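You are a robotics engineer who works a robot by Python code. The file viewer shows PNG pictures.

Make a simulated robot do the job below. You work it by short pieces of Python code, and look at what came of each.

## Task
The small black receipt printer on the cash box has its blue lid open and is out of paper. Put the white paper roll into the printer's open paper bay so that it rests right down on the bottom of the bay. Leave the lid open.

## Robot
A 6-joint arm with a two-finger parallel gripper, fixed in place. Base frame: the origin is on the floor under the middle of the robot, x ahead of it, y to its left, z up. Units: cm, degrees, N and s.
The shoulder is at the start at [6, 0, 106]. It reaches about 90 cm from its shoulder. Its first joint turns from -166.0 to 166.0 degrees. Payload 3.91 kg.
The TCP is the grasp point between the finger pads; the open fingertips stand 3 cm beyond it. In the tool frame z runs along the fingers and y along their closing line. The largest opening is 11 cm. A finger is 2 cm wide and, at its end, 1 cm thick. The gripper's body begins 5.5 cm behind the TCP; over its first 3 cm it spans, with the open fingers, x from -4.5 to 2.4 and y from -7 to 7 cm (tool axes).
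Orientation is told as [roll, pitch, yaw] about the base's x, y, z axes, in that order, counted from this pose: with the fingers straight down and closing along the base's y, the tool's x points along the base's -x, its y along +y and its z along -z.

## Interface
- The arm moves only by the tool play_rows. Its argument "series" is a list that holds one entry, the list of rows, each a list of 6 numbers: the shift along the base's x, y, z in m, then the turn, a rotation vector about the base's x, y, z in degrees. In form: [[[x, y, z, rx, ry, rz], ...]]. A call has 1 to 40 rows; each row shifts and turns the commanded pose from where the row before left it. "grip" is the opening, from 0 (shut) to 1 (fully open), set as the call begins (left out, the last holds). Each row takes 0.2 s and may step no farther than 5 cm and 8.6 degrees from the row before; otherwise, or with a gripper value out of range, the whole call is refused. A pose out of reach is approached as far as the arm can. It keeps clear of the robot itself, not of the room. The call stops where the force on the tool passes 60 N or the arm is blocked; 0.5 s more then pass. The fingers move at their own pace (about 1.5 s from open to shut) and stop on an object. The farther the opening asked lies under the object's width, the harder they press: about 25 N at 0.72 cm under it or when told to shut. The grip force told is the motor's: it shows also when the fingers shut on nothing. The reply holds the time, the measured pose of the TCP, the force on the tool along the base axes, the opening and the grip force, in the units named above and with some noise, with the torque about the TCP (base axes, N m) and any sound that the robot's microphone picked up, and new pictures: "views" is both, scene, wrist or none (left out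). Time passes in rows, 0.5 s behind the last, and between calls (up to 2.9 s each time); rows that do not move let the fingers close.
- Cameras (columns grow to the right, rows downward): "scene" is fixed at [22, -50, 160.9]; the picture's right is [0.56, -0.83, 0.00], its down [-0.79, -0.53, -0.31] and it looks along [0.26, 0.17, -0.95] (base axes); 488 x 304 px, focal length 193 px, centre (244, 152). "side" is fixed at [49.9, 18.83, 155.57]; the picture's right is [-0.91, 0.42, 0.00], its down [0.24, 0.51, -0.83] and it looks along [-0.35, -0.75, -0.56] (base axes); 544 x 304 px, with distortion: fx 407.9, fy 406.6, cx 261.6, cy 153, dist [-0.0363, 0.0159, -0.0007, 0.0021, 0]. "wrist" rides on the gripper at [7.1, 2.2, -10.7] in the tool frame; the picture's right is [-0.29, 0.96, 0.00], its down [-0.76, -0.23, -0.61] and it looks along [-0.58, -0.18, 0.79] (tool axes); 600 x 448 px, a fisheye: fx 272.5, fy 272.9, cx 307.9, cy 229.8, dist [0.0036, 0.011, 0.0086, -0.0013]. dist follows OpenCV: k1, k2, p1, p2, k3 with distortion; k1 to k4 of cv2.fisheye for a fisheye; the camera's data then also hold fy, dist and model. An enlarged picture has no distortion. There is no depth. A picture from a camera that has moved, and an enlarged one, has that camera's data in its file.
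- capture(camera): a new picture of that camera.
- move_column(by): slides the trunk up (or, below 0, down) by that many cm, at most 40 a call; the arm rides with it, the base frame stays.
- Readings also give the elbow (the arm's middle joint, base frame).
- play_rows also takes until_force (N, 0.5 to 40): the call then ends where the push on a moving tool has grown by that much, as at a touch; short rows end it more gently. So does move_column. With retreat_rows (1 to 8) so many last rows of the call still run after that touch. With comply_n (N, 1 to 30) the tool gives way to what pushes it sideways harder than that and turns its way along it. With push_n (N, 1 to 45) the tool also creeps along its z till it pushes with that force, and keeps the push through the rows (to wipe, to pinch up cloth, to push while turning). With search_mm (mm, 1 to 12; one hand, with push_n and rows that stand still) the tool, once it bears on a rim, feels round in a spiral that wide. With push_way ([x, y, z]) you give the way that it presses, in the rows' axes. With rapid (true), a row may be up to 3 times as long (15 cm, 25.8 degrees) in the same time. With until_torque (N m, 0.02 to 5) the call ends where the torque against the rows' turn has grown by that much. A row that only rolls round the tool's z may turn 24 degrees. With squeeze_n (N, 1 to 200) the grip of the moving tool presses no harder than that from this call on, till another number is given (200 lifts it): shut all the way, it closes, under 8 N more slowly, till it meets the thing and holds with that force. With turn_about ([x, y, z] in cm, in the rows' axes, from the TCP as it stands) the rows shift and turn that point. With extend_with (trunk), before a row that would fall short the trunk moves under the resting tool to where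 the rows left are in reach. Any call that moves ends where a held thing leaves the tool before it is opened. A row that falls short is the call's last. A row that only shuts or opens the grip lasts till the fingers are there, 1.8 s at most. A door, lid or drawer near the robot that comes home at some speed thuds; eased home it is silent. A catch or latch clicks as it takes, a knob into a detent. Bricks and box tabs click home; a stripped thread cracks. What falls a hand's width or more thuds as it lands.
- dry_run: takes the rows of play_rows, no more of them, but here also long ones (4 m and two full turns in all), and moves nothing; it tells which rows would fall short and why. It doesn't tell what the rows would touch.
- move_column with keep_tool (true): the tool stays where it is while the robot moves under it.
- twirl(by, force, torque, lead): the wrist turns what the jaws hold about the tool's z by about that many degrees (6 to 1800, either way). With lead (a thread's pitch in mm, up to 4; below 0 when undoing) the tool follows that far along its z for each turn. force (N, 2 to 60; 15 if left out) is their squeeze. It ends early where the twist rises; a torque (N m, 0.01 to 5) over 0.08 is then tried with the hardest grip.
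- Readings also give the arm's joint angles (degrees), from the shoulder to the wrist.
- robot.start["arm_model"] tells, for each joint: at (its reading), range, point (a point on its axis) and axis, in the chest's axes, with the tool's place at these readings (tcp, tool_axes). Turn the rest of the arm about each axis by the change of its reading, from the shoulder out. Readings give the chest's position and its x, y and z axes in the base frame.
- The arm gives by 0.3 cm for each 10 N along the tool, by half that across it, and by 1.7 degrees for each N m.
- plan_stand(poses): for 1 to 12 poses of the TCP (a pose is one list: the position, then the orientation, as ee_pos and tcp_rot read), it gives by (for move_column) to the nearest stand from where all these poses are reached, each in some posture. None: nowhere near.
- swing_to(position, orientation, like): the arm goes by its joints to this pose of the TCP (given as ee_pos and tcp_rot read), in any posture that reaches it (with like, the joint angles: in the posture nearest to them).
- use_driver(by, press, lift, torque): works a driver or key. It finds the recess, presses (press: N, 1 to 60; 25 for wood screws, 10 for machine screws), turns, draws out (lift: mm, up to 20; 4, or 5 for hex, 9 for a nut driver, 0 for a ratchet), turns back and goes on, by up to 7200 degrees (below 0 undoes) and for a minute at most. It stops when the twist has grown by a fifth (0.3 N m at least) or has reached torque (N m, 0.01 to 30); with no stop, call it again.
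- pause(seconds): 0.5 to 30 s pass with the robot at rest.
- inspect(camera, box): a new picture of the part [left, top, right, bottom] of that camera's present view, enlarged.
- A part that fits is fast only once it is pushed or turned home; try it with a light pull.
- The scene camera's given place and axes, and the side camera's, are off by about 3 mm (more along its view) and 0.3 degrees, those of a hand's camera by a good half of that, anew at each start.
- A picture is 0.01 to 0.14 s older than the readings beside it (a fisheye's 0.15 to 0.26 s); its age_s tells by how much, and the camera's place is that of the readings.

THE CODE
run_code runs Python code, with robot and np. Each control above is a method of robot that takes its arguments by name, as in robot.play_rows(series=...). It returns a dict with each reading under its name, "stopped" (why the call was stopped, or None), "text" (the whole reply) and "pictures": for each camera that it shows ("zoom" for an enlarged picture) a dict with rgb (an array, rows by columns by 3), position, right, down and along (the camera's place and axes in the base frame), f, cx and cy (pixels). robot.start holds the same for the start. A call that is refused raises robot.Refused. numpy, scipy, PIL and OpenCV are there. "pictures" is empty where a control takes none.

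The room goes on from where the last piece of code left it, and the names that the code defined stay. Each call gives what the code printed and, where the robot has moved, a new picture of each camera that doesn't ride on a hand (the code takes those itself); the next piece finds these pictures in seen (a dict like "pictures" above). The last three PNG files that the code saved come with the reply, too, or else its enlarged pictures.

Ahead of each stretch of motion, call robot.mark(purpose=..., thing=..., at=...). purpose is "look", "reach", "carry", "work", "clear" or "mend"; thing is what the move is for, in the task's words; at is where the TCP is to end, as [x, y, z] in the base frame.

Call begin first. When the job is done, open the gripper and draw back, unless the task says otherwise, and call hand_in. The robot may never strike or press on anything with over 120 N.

Request:
begin()

```text
The code runs in /workdir/runs/start0.
time_s: 0.0
ee_pos: [5.58, -32.03, 125.36]
tcp_rot: [0.0, 0.0, 0.1]
ft_force: [0.2, 0.0, 0.9]
ft_torque: [0.01, 0.02, -0.01]
gripper_width: 10.98
finger_force: 0.1
joint angles: [90.7, 2.3, 0.0, 76.8, 0.0, 100.9, -90.7]
elbow: [6.09, 1.26, 142.55]
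trunk travel left (down, up): [-50.0, 9.0]
chest position: [0.11, 0.01, 105.83]
chest axes: [[1.0, 0.0002, 0.0003], [-0.0002, 1.0, 0.0], [-0.0003, 0.0, 1.0]]
at 0 s; pictures: scene, side
```

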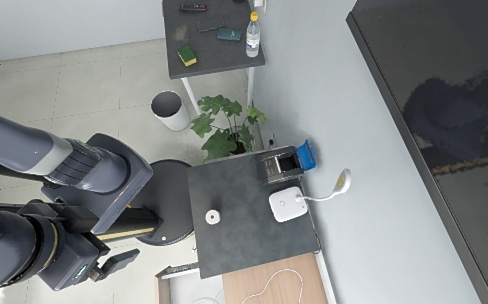

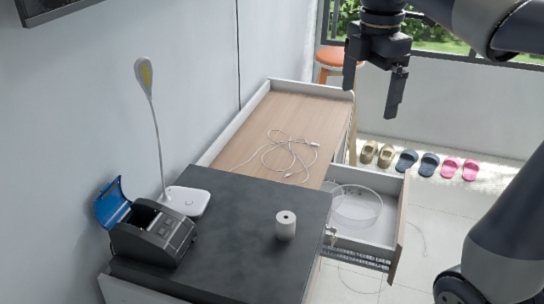

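```python
import numpy as np, json
from PIL import Image
print(robot.start.keys())
print(robot.start['text'])
print(robot.start['arm_model'])
for k,v in robot.start['pictures'].items():
    print(k,{a:b for a,b in v.items() if a!='rgb'})
r1=robot.inspect(camera='scene',box=[250,125,330,205])
r2=robot.inspect(camera='side',box=[80,165,220,285])
r3=robot.inspect(camera='side',box=[255,195,315,255])
for r in (r1,r2,r3):
    print(r['text'])
    for k,v in r['pictures'].items():
        print(k,v['rgb'].shape,{a:b for a,b in v.items() if a!='rgb'})
```

```text
dict_keys(['stopped', 'text', 'time_s', 'ee_pos', 'tcp_rot', 'ft_force', 'ft_torque', 'gripper_width', 'finger_force', 'joint angles', 'elbow', 'trunk travel left (down, up)', 'chest position', 'chest axes', 'pictures', 'arm_model'])
time_s: 0.0
ee_pos: [5.58, -32.03, 125.36]
tcp_rot: [0.0, 0.0, 0.1]
ft_force: [0.2, 0.0, 0.9]
ft_torque: [0.01, 0.02, -0.01]
gripper_width: 10.98
finger_force: 0.1
joint angles: [90.7, 2.3, 0.0, 76.8, 0.0, 100.9, -90.7]
elbow: [6.09, 1.26, 142.55]
trunk travel left (down, up): [-50.0, 9.0]
chest position: [0.11, 0.01, 105.83]
chest axes: [[1.0, 0.0002, 0.0003], [-0.0002, 1.0, 0.0], [-0.0003, 0.0, 1.0]]
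{'at': [90.71, 2.31, 0.0, 76.8, 0.0, 100.89, -90.73], 'range': [[-164.0, 164.0], [-84.0, 118.0], [0.0, 0.0], [2.0, 152.0], [-164.0, 164.0], [-115.0, 115.0], [-172.0, 172.0]], 'point': [[6.03, 0.0, -16.55], [6.03, 0.0, 0.01], [6.03, -0.44, 10.93], [6.06, 1.54, 36.51], [5.92, -9.59, 35.59], [5.65, -32.02, 39.91], [5.64, -32.02, 32.91]], 'axis': [[-0.0003, 0.0, -1.0], [0.9999, -0.0124, -0.0003], [0.0, 0.0, 0.0], [0.9999, -0.0124, -0.0003], [-0.0121, -0.9819, 0.1889], [0.9999, -0.0124, -0.0003], [-0.0003, 0.0, -1.0]], 'slides': [False, False, False, False, False, False, False], 'tcp': [5.64, -32.02, 19.41], 'tool_axes': [[-1.0, -0.0002, 0.0003], [-0.0002, 1.0, 0.0], [-0.0003, 0.0, -1.0]]}
scene {'position': array([ 22. , -50. , 160.9]), 'right': array([ 0.5564, -0.8309,  0.    ]), 'down': array([-0.7897, -0.5288, -0.3112]), 'along': array([ 0.2585,  0.1731, -0.9504]), 'f': 193.0, 'cx': 244.0, 'cy': 152.0, 'age_s': 0.091}
wrist {'position': array([ -1.45, -29.84, 135.93]), 'right': array([ 2.881e-01,  9.576e-01, -9.000e-04]), 'down': array([ 0.7602, -0.2281,  0.6084]), 'along': array([ 0.5823, -0.176 , -0.7937]), 'f': 272.5, 'cx': 307.9, 'cy': 229.8, 'fy': 272.9, 'dist': array([ 0.0036,  0.011 ,  0.0086, -0.0013]), 'model': 'fisheye', 'age_s': 0.174}
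side {'position': array([ 49.9 ,  18.83, 155.57]), 'right': array([-0.9057,  0.4239,  0.    ]), 'down': array([ 0.2386,  0.5098, -0.8265]), 'along': array([-0.3503, -0.7486, -0.5629]), 'f': 407.9, 'cx': 261.6, 'cy': 153.0, 'fy': 406.6, 'dist': array([-0.0363,  0.0159, -0.0007,  0.0021,  0.    ]), 'model': 'radial', 'age_s': 0.098}
3.80 times; it has an f, cx and cy of its own
zoom (304, 488, 3) {'position': array([ 22. , -50. , 160.9]), 'right': array([ 0.5564, -0.8309,  0.    ]), 'down': array([-0.7897, -0.5288, -0.3112]), 'along': array([ 0.2585,  0.1731, -0.9504]), 'f': 733.6, 'cx': 69.2, 'cy': 102.6, 'age_s': 0.091}
2.52 times; it has an f, cx and cy of its own
zoom (307, 544, 3) {'position': array([ 49.9 ,  18.83, 155.57]), 'right': array([-0.9057,  0.4239,  0.    ]), 'down': array([ 0.2386,  0.5098, -0.8265]), 'along': array([-0.3503, -0.7486, -0.5629]), 'f': 1026.6, 'cx': 556.1, 'cy': -30.5, 'age_s': 0.098}
5.08 times; it has an f, cx and cy of its own
zoom (307, 544, 3) {'position': array([ 49.9 ,  18.83, 155.57]), 'right': array([-0.9057,  0.4239,  0.    ]), 'down': array([ 0.2386,  0.5098, -0.8265]), 'along': array([-0.3503, -0.7486, -0.5629]), 'f': 2072.0, 'cx': 152.9, 'cy': -214.4, 'age_s': 0.098}
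at 0 s; pictures: 002_zoom.png, 003_zoom.png, 004_zoom.png
```

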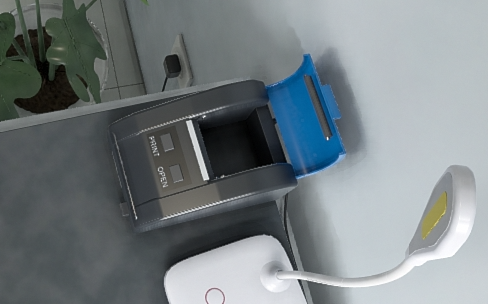

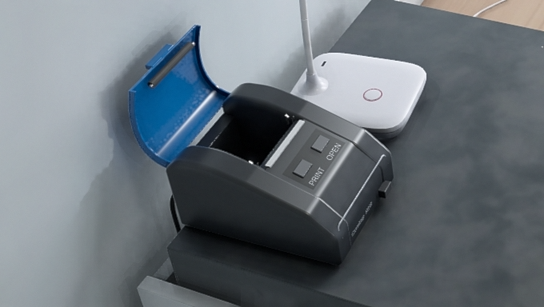

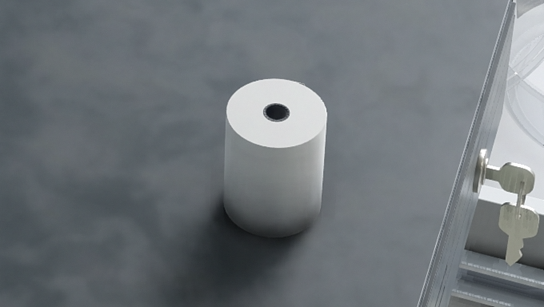

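```python
import cv2
def save(p,name,scale=2):
    im=Image.fromarray(p['rgb'])
    im=im.resize((im.width*scale,im.height*scale),Image.BICUBIC)
    im.save(name)
def zoom(cam,box):
    r=robot.inspect(camera=cam,box=box)
    return r['pictures']['zoom']
zs=zoom('scene',[252,138,322,188])
zd=zoom('side',[90,170,200,272])
w0=robot.capture(camera='wrist')['pictures']['wrist']
save(zs,'a_scene.png',3); save(zd,'a_side.png',3); save(w0,'a_wrist.png',2)
for v in (zs,zd,w0): print(v['rgb'].shape,{a:b for a,b in v.items() if a!='rgb'})
```

```text
(304, 488, 3) {'position': array([ 22. , -50. , 160.9]), 'right': array([ 0.5564, -0.8309,  0.    ]), 'down': array([-0.7897, -0.5288, -0.3112]), 'along': array([ 0.2585,  0.1731, -0.9504]), 'f': 1173.7, 'cx': -17.4, 'cy': 85.1, 'age_s': 0.091}
(307, 544, 3) {'position': array([ 49.9 ,  18.83, 155.57]), 'right': array([-0.9057,  0.4239,  0.    ]), 'down': array([ 0.2386,  0.5098, -0.8265]), 'along': array([-0.3503, -0.7486, -0.5629]), 'f': 1208.6, 'cx': 620.7, 'cy': -50.7, 'age_s': 0.098}
(448, 600, 3) {'position': array([ -1.45, -29.84, 135.93]), 'right': array([ 2.881e-01,  9.576e-01, -9.000e-04]), 'down': array([ 0.7602, -0.2281,  0.6084]), 'along': array([ 0.5823, -0.176 , -0.7937]), 'f': 272.5, 'cx': 307.9, 'cy': 229.8, 'fy': 272.9, 'dist': array([ 0.0036,  0.011 ,  0.0086, -0.0013]), 'model': 'fisheye', 'age_s': 0.174}
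at 0 s; pictures: a_scene.png, a_side.png, a_wrist.png
```

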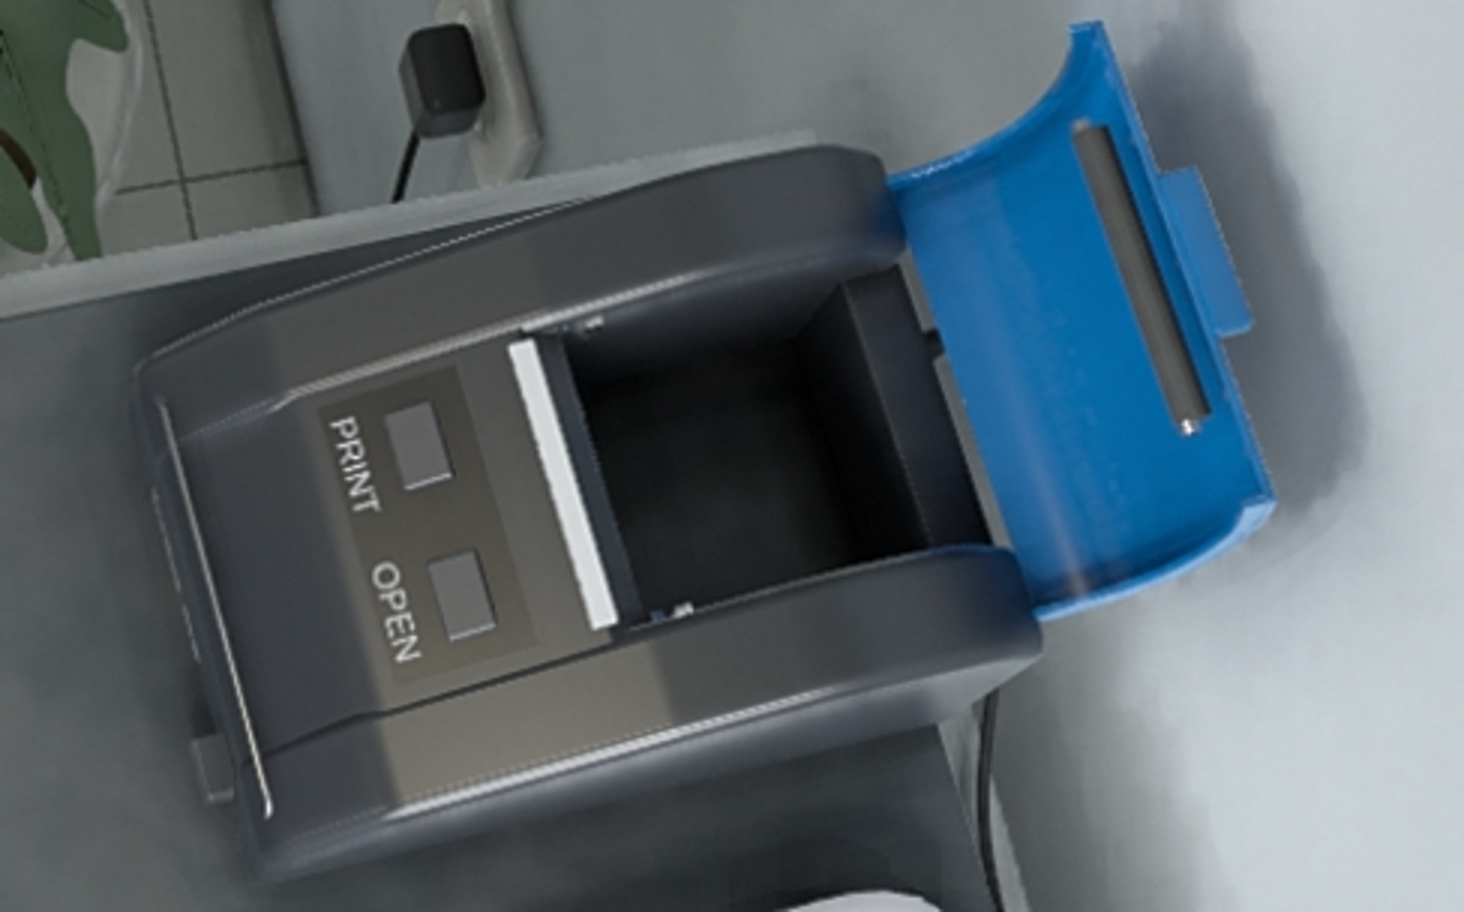

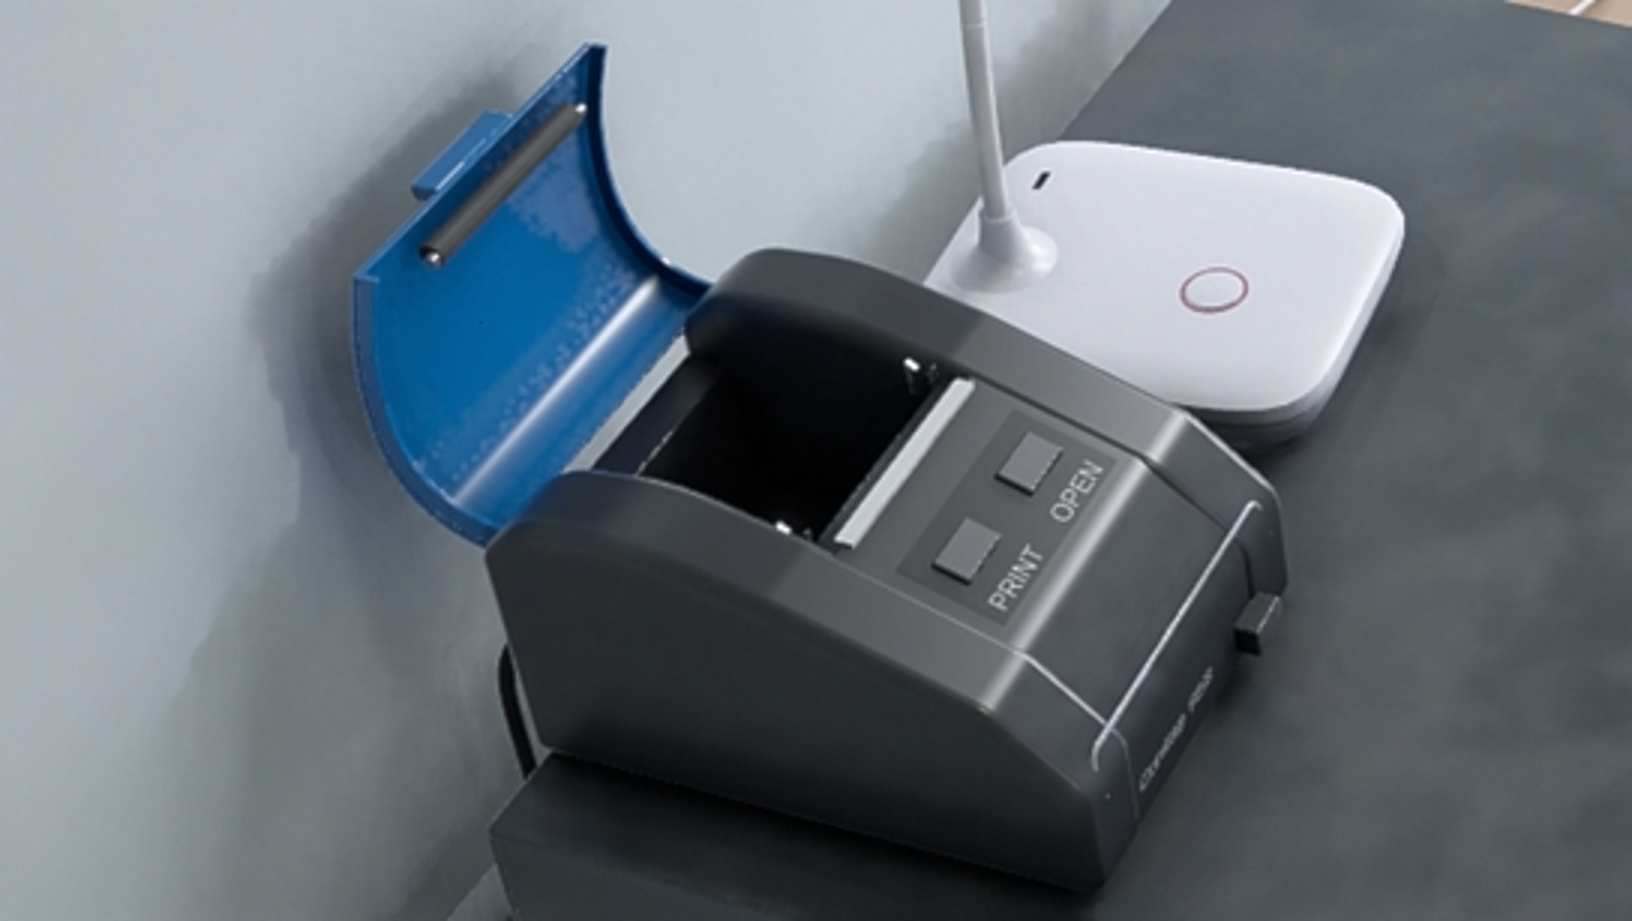

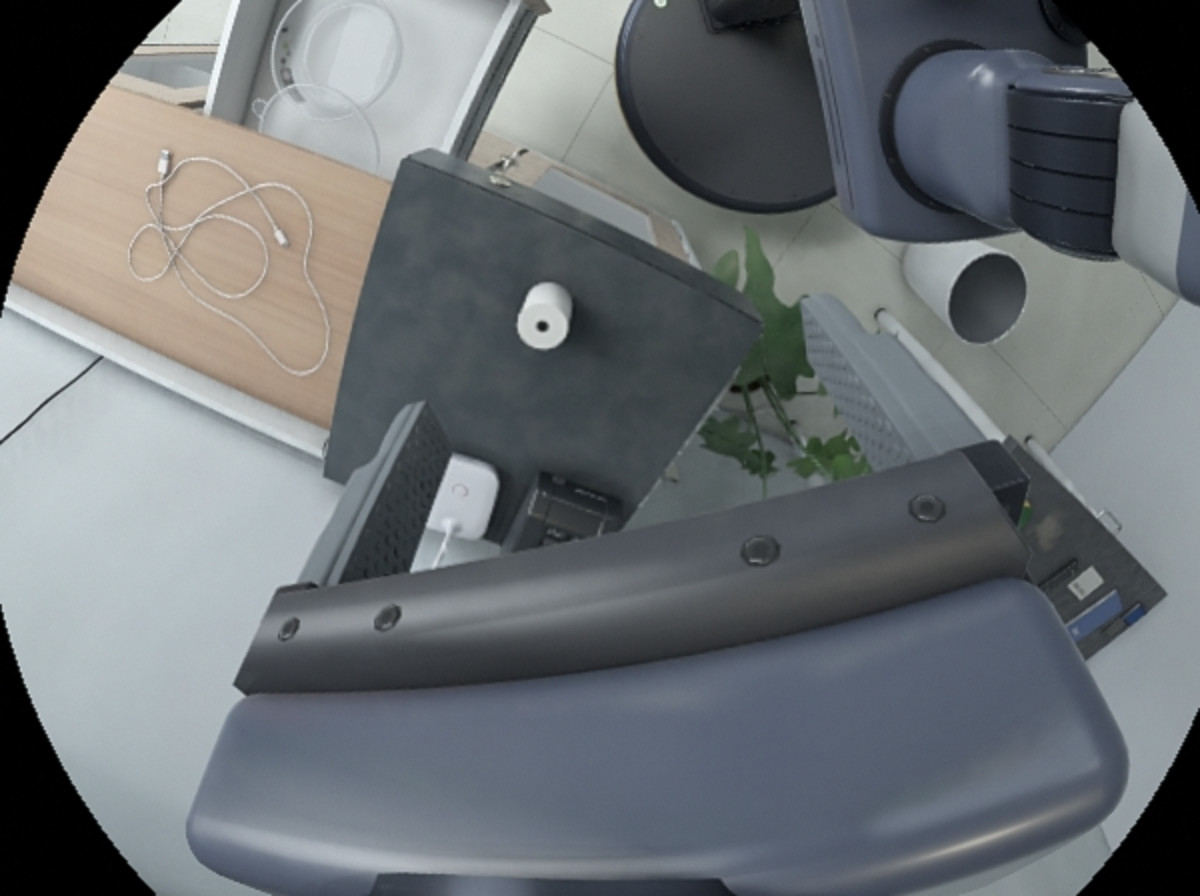

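```python
def ray(p,u,v,scale=1):
    u=(u+0.5)/scale-0.5; v=(v+0.5)/scale-0.5
    K=np.array([[p['f'],0,p['cx']],[0,p.get('fy',p['f']),p['cy']],[0,0,1]])
    pt=np.array([[[u,v]]],float)
    if p.get('model')=='fisheye': x,y=cv2.fisheye.undistortPoints(pt,K,np.array(p['dist']))[0,0]
    elif 'dist' in p: x,y=cv2.undistortPoints(pt,K,np.array(p['dist']))[0,0]
    else: x,y=(u-K[0,2])/K[0,0],(v-K[1,2])/K[1,1]
    d=x*p['right']+y*p['down']+p['along']
    return np.array(p['position'],float),d/np.linalg.norm(d)
def tri(*rays):
    A=np.zeros((3,3));b=np.zeros(3)
    for o,d in rays:
        M=np.eye(3)-np.outer(d,d);A+=M;b+=M@o
    X=np.linalg.solve(A,b)
    return X,[round(float(np.linalg.norm(np.cross(X-o,d))),2) for o,d in rays]
def onz(r,z):
    o,d=r; return o+d*(z-o[2])/d[2]
def proj(p,X,scale=1):
    X=np.atleast_2d(X)-p['position']
    c=np.stack([X@p['right'],X@p['down'],X@p['along']],1)
    K=np.array([[p['f'],0,p['cx']],[0,p.get('fy',p['f']),p['cy']],[0,0,1]])
    if p.get('model')=='fisheye': uv=cv2.fisheye.projectPoints(c[None],np.zeros(3),np.zeros(3),K,np.array(p['dist']))[0][0]
    elif 'dist' in p: uv=cv2.projectPoints(c,np.zeros(3),np.zeros(3),K,np.array(p['dist']))[0][:,0]
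    else: uv=c[:,:2]/c[:,2:]*[K[0,0],K[1,1]]+K[:2,2]
    return (uv+0.5)*scale-0.5
np.set_printoptions(precision=2,suppress=True)
pairs={
'cutter PRINT end front':((510,345),(836,543)),
'cutter OPEN end front':((592,629),(955,379)),
'cutter PRINT end b':((510,345),(853,547)),
'cutter OPEN end b':((592,629),(973,382)),
'pin PRINT':((595,323),(783,527)),
'pin OPEN':((684,609),(911,364)),
'roller PRINT':((1082,125),(433,260)),
'roller OPEN':((1188,428),(581,108)),
'lid corner PRINT':((1100,22),(355,277)),
'lid corner OPEN':((1274,497),(590,44)),
'PRINT btn':((420,445),(968,547)),
'OPEN btn':((462,595),(1030,459)),
'line P':((160,400),(1096,768)),
'line O':((268,815),(1258,503)),
}
for k,(a,b) in pairs.items():
    print(k,*tri(ray(zs,*a,3),ray(zd,*b,3)))
zr_s=zoom('scene',[192,198,232,236])
zr_d=zoom('side',[260,200,312,250])
zr_w=zoom('wrist',[240,125,305,190])
save(zr_s,'a_scene.png',2); save(zr_d,'a_side.png',2); save(zr_w,'a_wrist.png',2)
```

```text
cutter PRINT end front [ 45.5  -48.14  92.8 ] [0.24, 0.24]
cutter OPEN end front [ 41.47 -52.52  92.85] [0.35, 0.35]
cutter PRINT end b [ 45.33 -48.07  92.7 ] [0.04, 0.04]
cutter OPEN end b [ 41.28 -52.44  92.78] [0.12, 0.12]
pin PRINT [ 46.69 -49.27  92.83] [0.09, 0.09]
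pin OPEN [ 42.58 -53.73  92.83] [0.09, 0.09]
roller PRINT [ 52.79 -54.92  99.1 ] [0.04, 0.04]
roller OPEN [ 48.66 -59.31  99.15] [0.07, 0.07]
lid corner PRINT [ 54.47 -54.18  99.77] [0.05, 0.05]
lid corner OPEN [ 48.08 -61.07  99.76] [0.04, 0.04]
PRINT btn [ 42.75 -47.62  92.  ] [0.04, 0.04]
OPEN btn [ 40.6  -49.95  92.02] [0.08, 0.08]
line P [ 41.42 -42.4   88.87] [0.0, 0.0]
line O [ 35.26 -49.03  89.1 ] [0.08, 0.08]
at 0 s; pictures: a_scene.png, a_side.png, a_wrist.png
```

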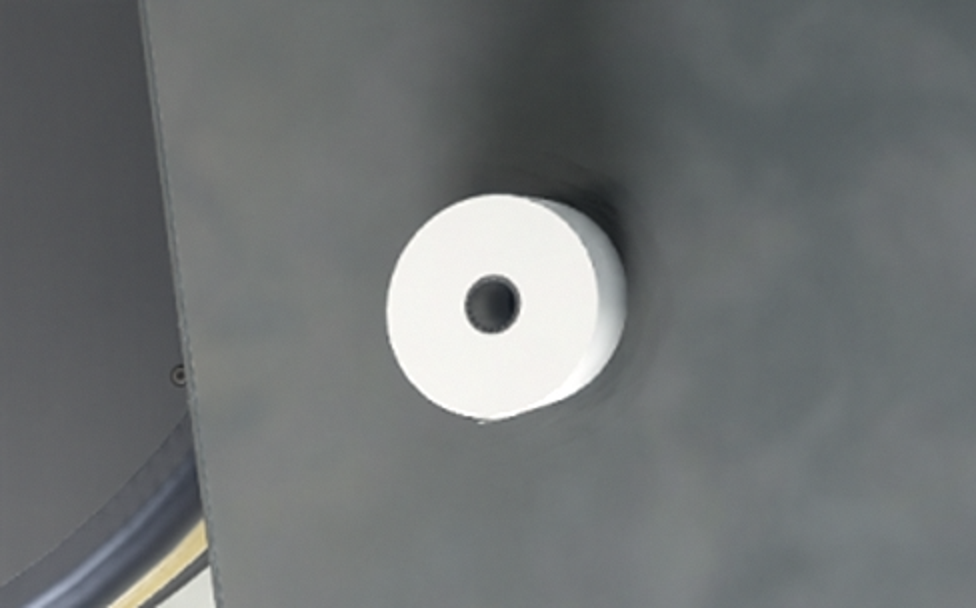

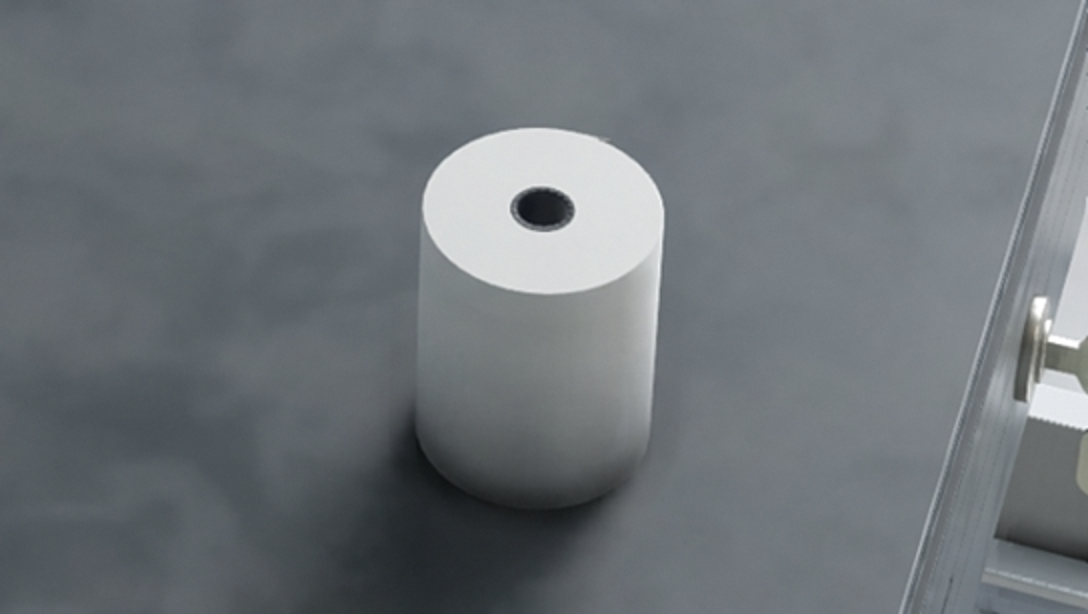

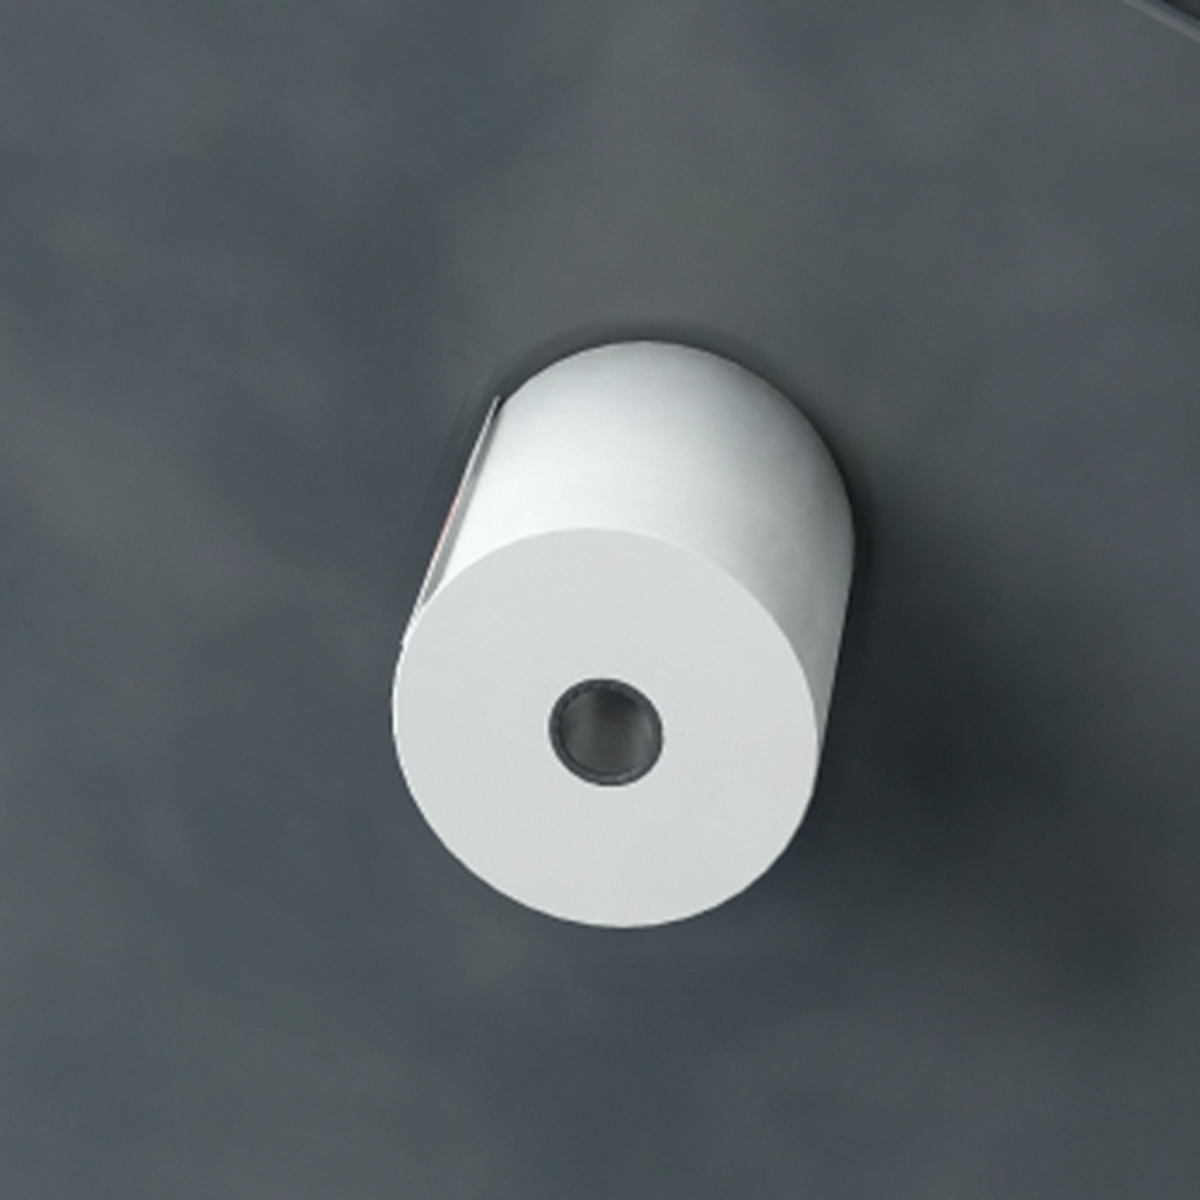

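```python
rs=ray(zr_s,493,304,2); rd=ray(zr_d,543,209,2); rw=ray(zr_w,606,732,2)
print(tri(rs,rd),tri(rs,rw),tri(rd,rw),tri(rs,rd,rw))
top=tri(rs,rd,rw)[0]
for p,pts in ((zr_s,[(387,310),(598,300),(497,194),(487,418)]),(zr_d,[(423,207),(664,214),(538,128),(547,294)]),(zr_w,[(393,705),(819,750),(590,527),(622,927)])):
    P=np.array([onz(ray(p,*q,2),top[2]) for q in pts]); print(P, np.linalg.norm(P-P.mean(0),axis=1))
# bottom
for h in (5.4,5.7,6.0):
    print(h, np.linalg.norm((onz(ray(zr_d,545,509,2),top[2]-h)-onz(rd,top[2]))[:2]), np.linalg.norm((onz(ray(zr_w,645,341,2),top[2]-h)-onz(rw,top[2]))[:2]))
print('tail',onz(ray(zr_s,481,423,2),top[2]),onz(ray(zr_d,609,140,2),top[2]))
# printer frame
a=np.array([6.39,6.89,0]);a/=np.linalg.norm(a)
print(np.degrees(np.arctan2([6.39,4.13,4.11,6.16,4.05],[6.89,4.39,4.46,6.63,4.37])))
# contrast-enhanced
def enh(p,name,scale=3,g=0.45):
    im=(255*(p['rgb']/255.)**g).astype(np.uint8)
    Image.fromarray(im).resize((im.shape[1]*scale,im.shape[0]*scale),Image.BICUBIC).save(name)
def avgzoom(cam,box,n=6):
    ps=[zoom(cam,box) for _ in range(n)]
    p=dict(ps[0]); p['rgb']=np.mean([q['rgb'].astype(float) for q in ps],0)
    print(np.abs(ps[0]['rgb'].astype(float)-ps[1]['rgb']).mean())
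    return p
zb_s=avgzoom('scene',[268,148,308,178],3)
zb_d=avgzoom('side',[115,190,175,240],3)
enh(zb_s,'a_scene.png');enh(zb_d,'a_side.png')
```

```text
(array([ 15.52, -41.28,  90.74]), [0.09, 0.09]) (array([ 15.34, -41.5 ,  91.28]), [0.24, 0.24]) (array([ 15.44, -41.82,  90.34]), [0.13, 0.13]) (array([ 15.45, -41.5 ,  90.68]), [0.27, 0.13, 0.33])
[[ 14.06 -39.41  90.68]
 [ 16.76 -43.07  90.68]
 [ 17.3  -39.95  90.68]
 [ 13.51 -42.51  90.68]] [2.26 2.28 2.29 2.28]
[[ 17.59 -42.37  90.68]
 [ 13.58 -40.28  90.68]
 [ 14.61 -43.38  90.68]
 [ 16.57 -39.33  90.68]] [2.25 2.27 2.27 2.24]
[[ 14.47 -43.9   90.68]
 [ 16.25 -39.73  90.68]
 [ 13.25 -41.17  90.68]
 [ 17.57 -42.51  90.68]] [2.27 2.27 2.23 2.29]
5.4 2.4804641216699608 2.343776484813122
5.7 2.197733736388508 2.241221463375549
6.0 1.9157378892817798 2.139343196620256
tail [ 13.36 -42.46  90.68] [ 13.54 -42.51  90.68]
[42.84 43.25 42.66 42.9  42.82]
0.8491448267184354
0.8065881075557259
at 0 s; pictures: a_scene.png, a_side.png
```

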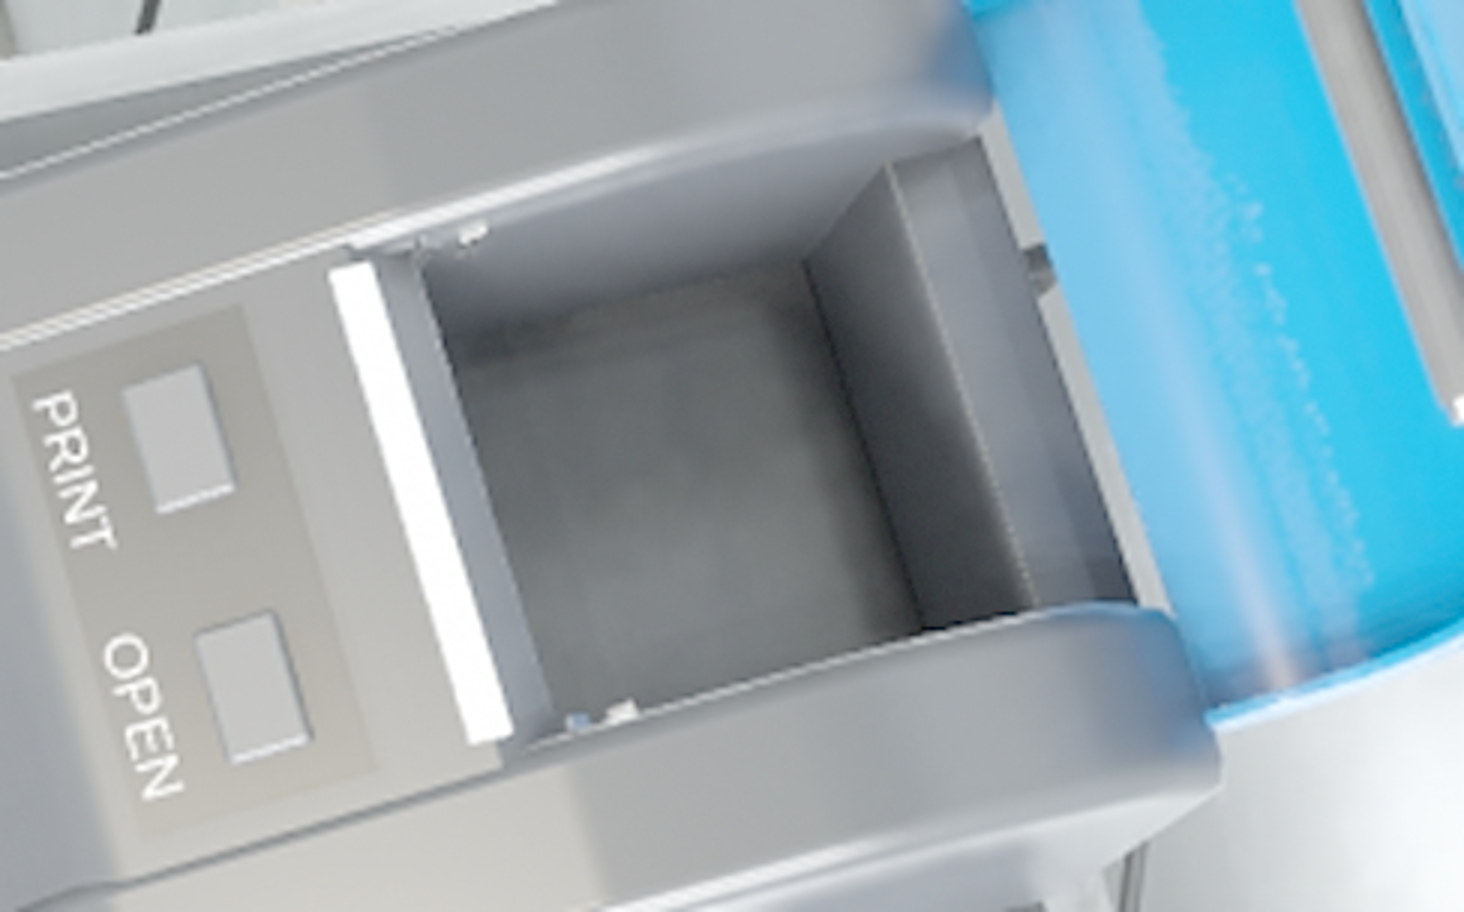

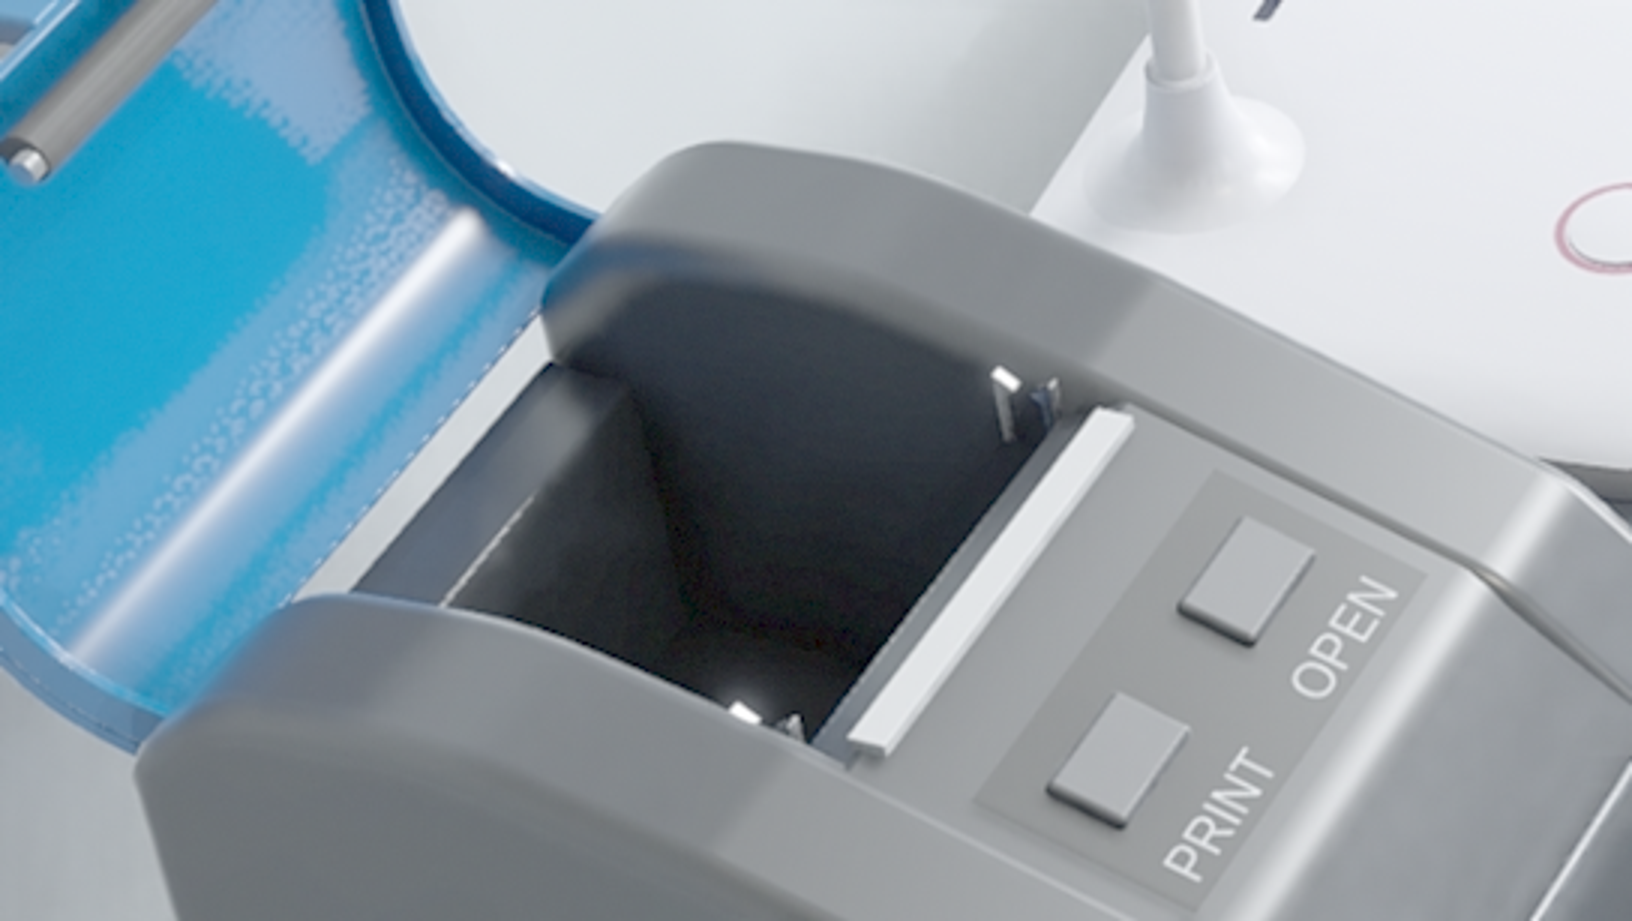

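```python
th=np.radians(42.9)
A=np.array([np.sin(th),np.cos(th),0]);B=np.array([np.cos(th),-np.sin(th),0]);Z=np.array([0,0,1.])
pp=tri(ray(zb_s,473,233,3),ray(zb_d,744,713,3));po=tri(ray(zb_s,622,712,3),ray(zb_d,1006,379,3));print(pp,po)
O=(pp[0]+po[0])/2;O[2]=0
def pf(X): X=np.array(X)-O; return np.array([X@A,X@B,X@Z])
def onplane(r,n,val):
    o,d=r; t=(val-(o-O)@n)/(d@n); return o+t*d
print('O',O)
for k,(a,b) in pairs.items(): print(k,pf(tri(ray(zs,*a,3),ray(zd,*b,3))[0]))
print('cutter',pf(tri(ray(zb_s,372,263,3),ray(zb_d,850,739,3))[0]),pf(tri(ray(zb_s,512,734,3),ray(zb_d,1098,408,3))[0]))
print('cutter f',pf(tri(ray(zb_s,331,269,3),ray(zb_d,885,747,3))[0]),pf(tri(ray(zb_s,470,743,3),ray(zb_d,1133,416,3))[0]))
# lines along A: intersect in the (B,z) plane
def line2(r1,r2):
    o1,d1=r1;o2,d2=r2
    M=np.array([[d1@B,-d2@B],[d1[2],-d2[2]]]);t=np.linalg.solve(M,[(o2-o1)@B,(o2-o1)[2]])
    return pf(o1+t[0]*d1),pf(o2+t[1]*d2)
print('rear rim inner',line2(ray(zb_s,890,166,3),ray(zb_d,445,603,3)),line2(ray(zb_s,1033,606,3),ray(zb_d,632,385,3)))
print('rear rim outer',line2(ray(zb_s,980,140,3),ray(zb_d,552,365,3)))
print('rear floor',line2(ray(zb_s,805,263,3),ray(zb_d,695,612,3)))
print('front rim',line2(ray(zb_s,424,275,3),ray(zb_d,812,742,3)),line2(ray(zb_s,553,728,3),ray(zb_d,1050,432,3)))
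for q in [(545,305),(600,255),(660,262),(740,268),(850,300),(970,355),(1100,398)]:
    print('OPEN side cheek',pf(onplane(ray(zb_d,*q,3),A,-3.25)))
for q in [(530,750),(700,697),(900,638),(1030,610),(1100,602),(1165,612)]:
    print('OPEN cheek scene',pf(onplane(ray(zb_s,*q,3),A,-3.25)))
zl_s=zoom('scene',[262,155,372,230]);zl_d=zoom('side',[110,45,230,225])
save(zl_s,'a_scene.png',3); save(zl_d,'a_side.png',3)
```

```text
(array([ 46.7 , -49.27,  92.78]), [0.07, 0.07]) (array([ 42.57, -53.75,  92.77]), [0.07, 0.07])
O [ 44.64 -51.51   0.  ]
cutter PRINT end front [ 3.06 -1.66 92.8 ]
cutter OPEN end front [-2.89 -1.63 92.85]
cutter PRINT end b [ 3.   -1.83 92.7 ]
cutter OPEN end b [-2.97 -1.83 92.78]
pin PRINT [ 3.03 -0.02 92.83]
pin OPEN [-3.03  0.   92.83]
roller PRINT [ 3.05  8.29 99.1 ]
roller OPEN [-2.97  8.25 99.15]
lid corner PRINT [ 4.73  9.02 99.77]
lid corner OPEN [-4.66  9.03 99.76]
PRINT btn [ 1.56 -4.03 92.  ]
OPEN btn [-1.61 -4.03 92.02]
line P [ 4.49 -8.56 88.87]
line O [-4.57 -8.56 89.1 ]
cutter [ 2.97 -1.33 92.69] [-2.99 -1.31 92.71]
cutter f [ 3.   -1.84 92.75] [-2.98 -1.82 92.73]
rear rim inner (array([ 3.03,  5.59, 91.34]), array([ 1.33,  5.59, 91.34])) (array([-2.73,  5.55, 91.37]), array([-2.78,  5.55, 91.37]))
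rear rim outer (array([ 3.11,  6.81, 91.27]), array([-2.89,  6.81, 91.27]))
rear floor (array([ 2.98,  5.4 , 87.45]), array([-2.78,  5.4 , 87.45]))
front rim (array([ 2.73, -0.72, 92.44]), array([ 2.94, -0.72, 92.44])) (array([-3.06, -0.89, 92.73]), array([-2.39, -0.89, 92.73]))
OPEN side cheek [-3.25  7.01 91.93]
OPEN side cheek [-3.25  5.97 93.05]
OPEN side cheek [-3.25  5.08 93.18]
OPEN side cheek [-3.25  3.88 93.4 ]
OPEN side cheek [-3.25  2.33 93.29]
OPEN side cheek [-3.25  0.71 92.82]
OPEN side cheek [-3.25 -1.08 92.6 ]
OPEN cheek scene [-3.25 -1.23 92.7 ]
OPEN cheek scene [-3.25  0.67 93.61]
OPEN cheek scene [-3.25  2.91 94.43]
OPEN cheek scene [-3.25  4.54 94.25]
OPEN cheek scene [-3.25  5.57 93.66]
OPEN cheek scene [-3.25  6.91 91.85]
at 0 s; pictures: a_scene.png, a_side.png
```

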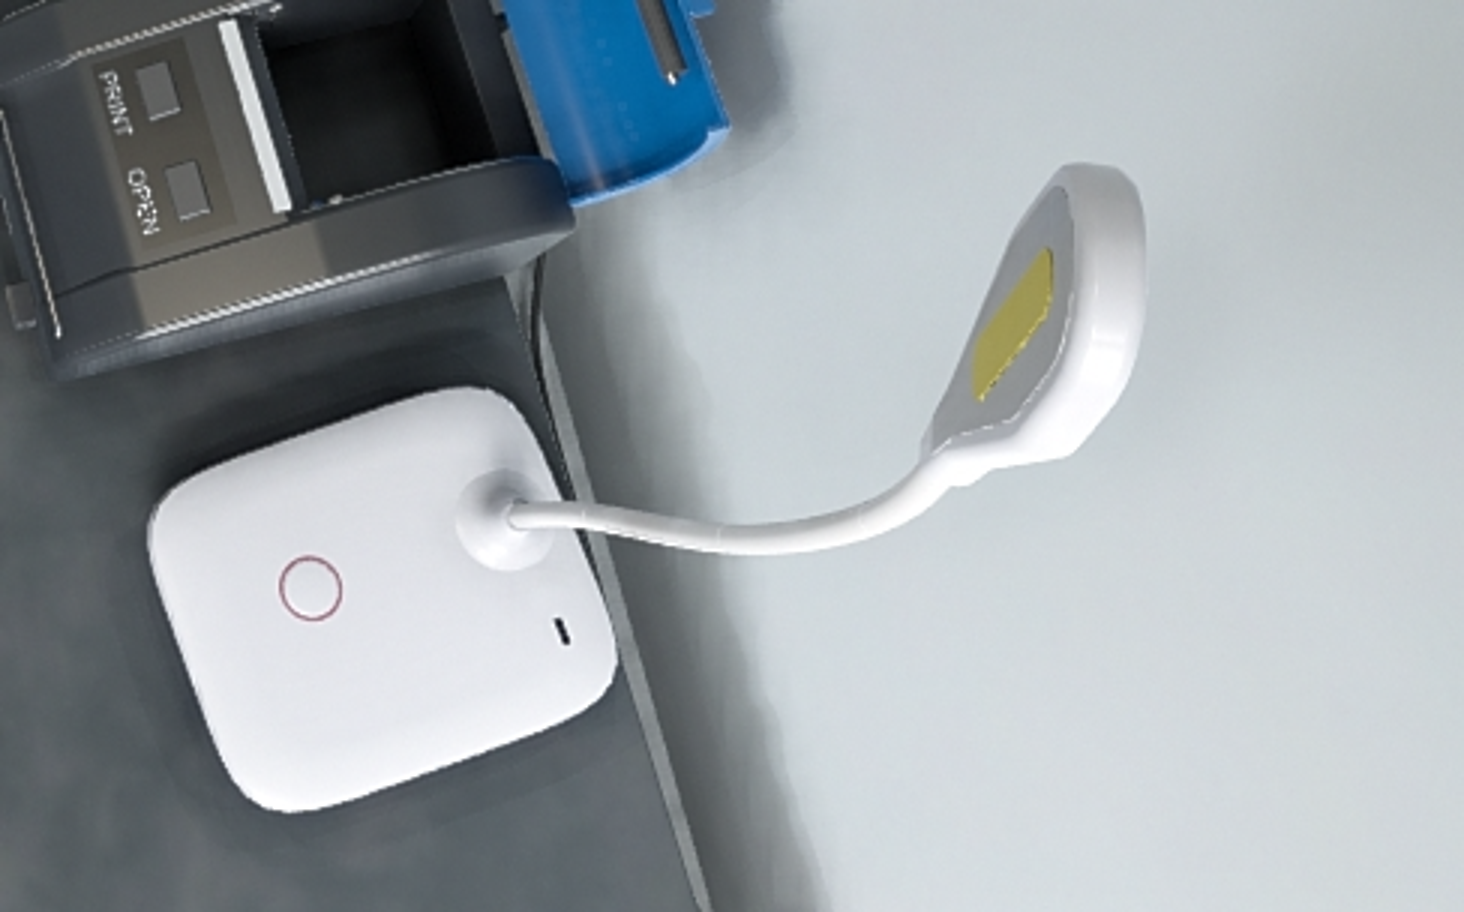

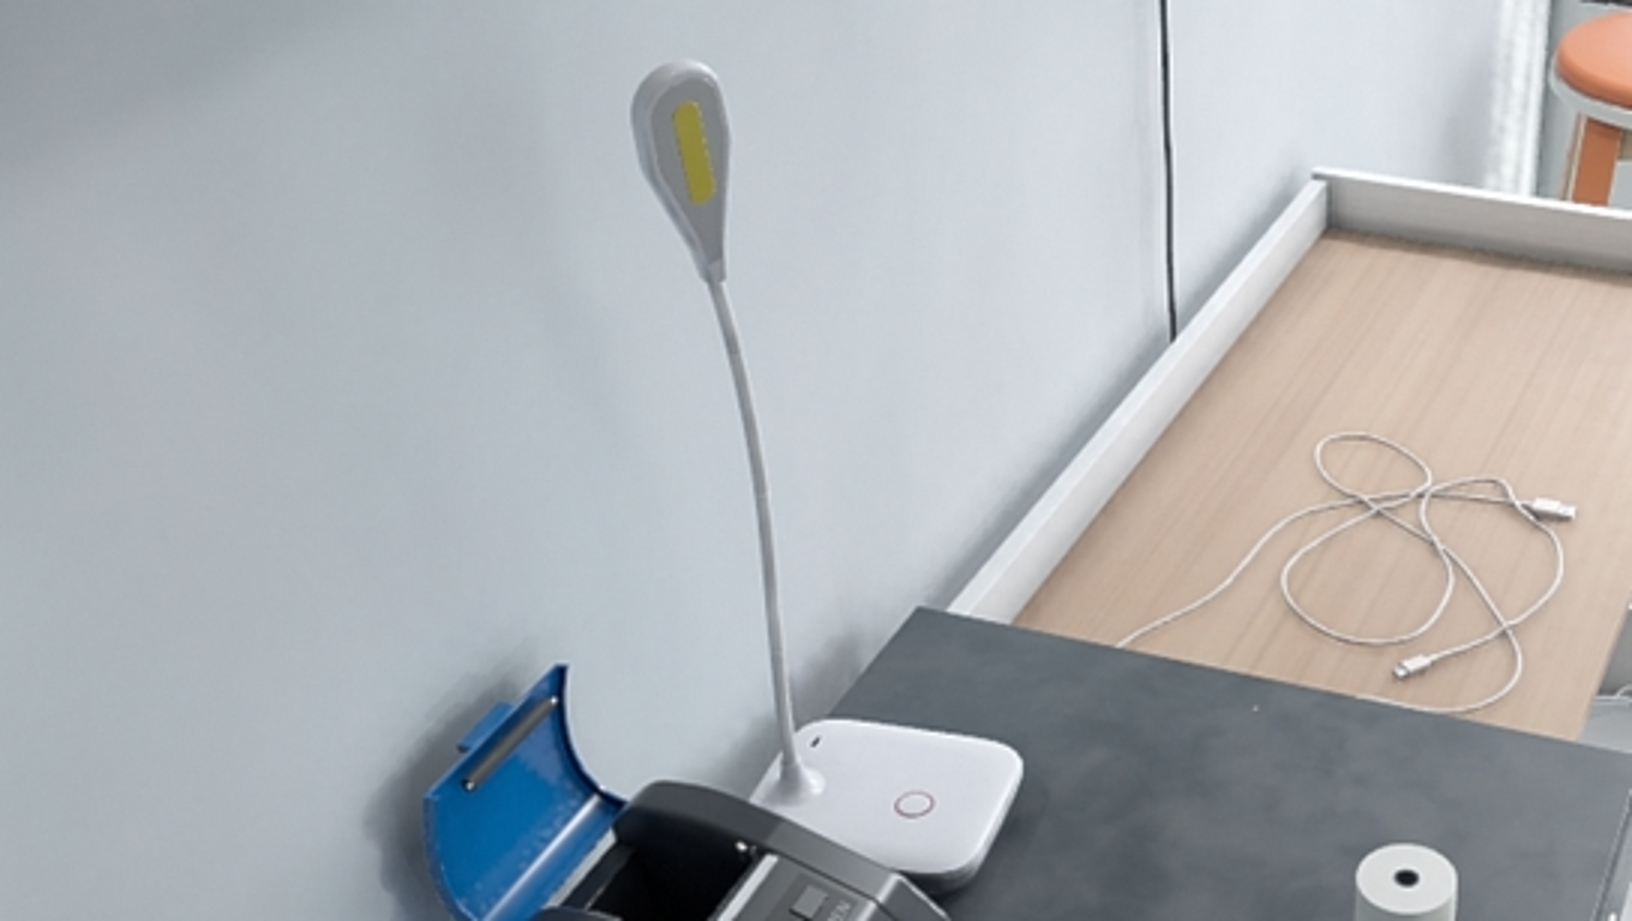

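```python
for k,(a,b) in {'led top':((1045,250),(688,102)),'led bot':((978,398),(702,203)),'neck top':((945,470),(717,283)),'neck bot':((515,515),(790,765)),'ring':((311,588),(914,804)),'head top':((1100,170),(675,62))}.items():
    X,e=tri(ray(zl_s,*a,3),ray(zl_d,*b,3));print(k,X,pf(X),e)
S=robot.start['pictures']['scene'];D=robot.start['pictures']['side']
for q in [(187,168),(201,278),(320,250),(303,180)]:
    X=onz(ray(S,*q),85);print('box',X,pf(X))
print('roll',pf(top))
for q in [(347,18),(420,165),(487,298),(358,0)]:
    r=ray(S,*q)
    print('tv',[pf(onplane(r,B,v)) for v in (4,7,10)])
for q in [(21,29),(0,0),(76,0)]:
    r=ray(D,*q)
    print('tv side',[pf(onplane(r,B,v)) for v in (4,7,10)])
print(tri(ray(S,347,18),ray(D,21,29)),pf(tri(ray(S,347,18),ray(D,21,29))[0]))
save(S,'a_scene.png',3);save(D,'a_side.png',3)
g=zoom('side',[320,0,450,130]);save(g,'a_grip.png',3)
```

```text
led top [ 38.43 -61.65 124.32] [-11.65   2.35 124.32] [0.1, 0.1]
led bot [ 38.03 -63.62 118.97] [-13.36   3.41 118.97] [0.18, 0.18]
neck top [ 37.91 -65.02 114.64] [-14.48   4.27 114.64] [0.04, 0.04]
neck bot [ 38.5  -63.3   88.82] [-12.82   3.53  88.82] [0.17, 0.17]
ring [ 33.44 -59.45  87.45] [-13.44  -2.8   87.45] [0.14, 0.14]
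head top [ 38.9  -61.09 126.34] [-10.92   2.32 126.34] [0.29, 0.29]
box [ 24.23 -20.87  85.  ] [  8.56 -35.81  85.  ]
box [ -3.07 -49.14  85.  ] [-30.74 -36.56  85.  ]
box [ 27.25 -78.94  85.  ] [-31.93   5.93  85.  ]
box [ 45.94 -62.02  85.  ] [-6.81  8.11 85.  ]
roll [-12.54 -28.19  90.68]
tv [array([  9.63,   4.  , 139.53]), array([ 12.95,   7.  , 136.56]), array([ 16.27,  10.  , 133.6 ])]
tv [array([-13.6 ,   4.  , 138.67]), array([-13.5 ,   7.  , 135.58]), array([-13.4,  10. , 132.5])]
tv [array([-27.41,   4.  , 138.25]), array([-29.23,   7.  , 135.11]), array([-31.05,  10.  , 131.96])]
tv [array([  9.34,   4.  , 142.28]), array([ 12.62,   7.  , 139.69]), array([ 15.9 ,  10.  , 137.11])]
tv side [array([ 13.02,   4.  , 138.76]), array([ 10.39,   7.  , 137.71]), array([  7.76,  10.  , 136.66])]
tv side [array([ 14.73,   4.  , 142.99]), array([ 12.21,   7.  , 142.21]), array([  9.69,  10.  , 141.42])]
tv side [array([  1.27,   4.  , 139.84]), array([ -2.1 ,   7.  , 138.86]), array([ -5.46,  10.  , 137.88])]
(array([ 56.6 , -46.99, 138.04]), [0.13, 0.13]) [ 11.45   5.68 138.04]
at 0 s; pictures: a_scene.png, a_side.png, a_grip.png
```

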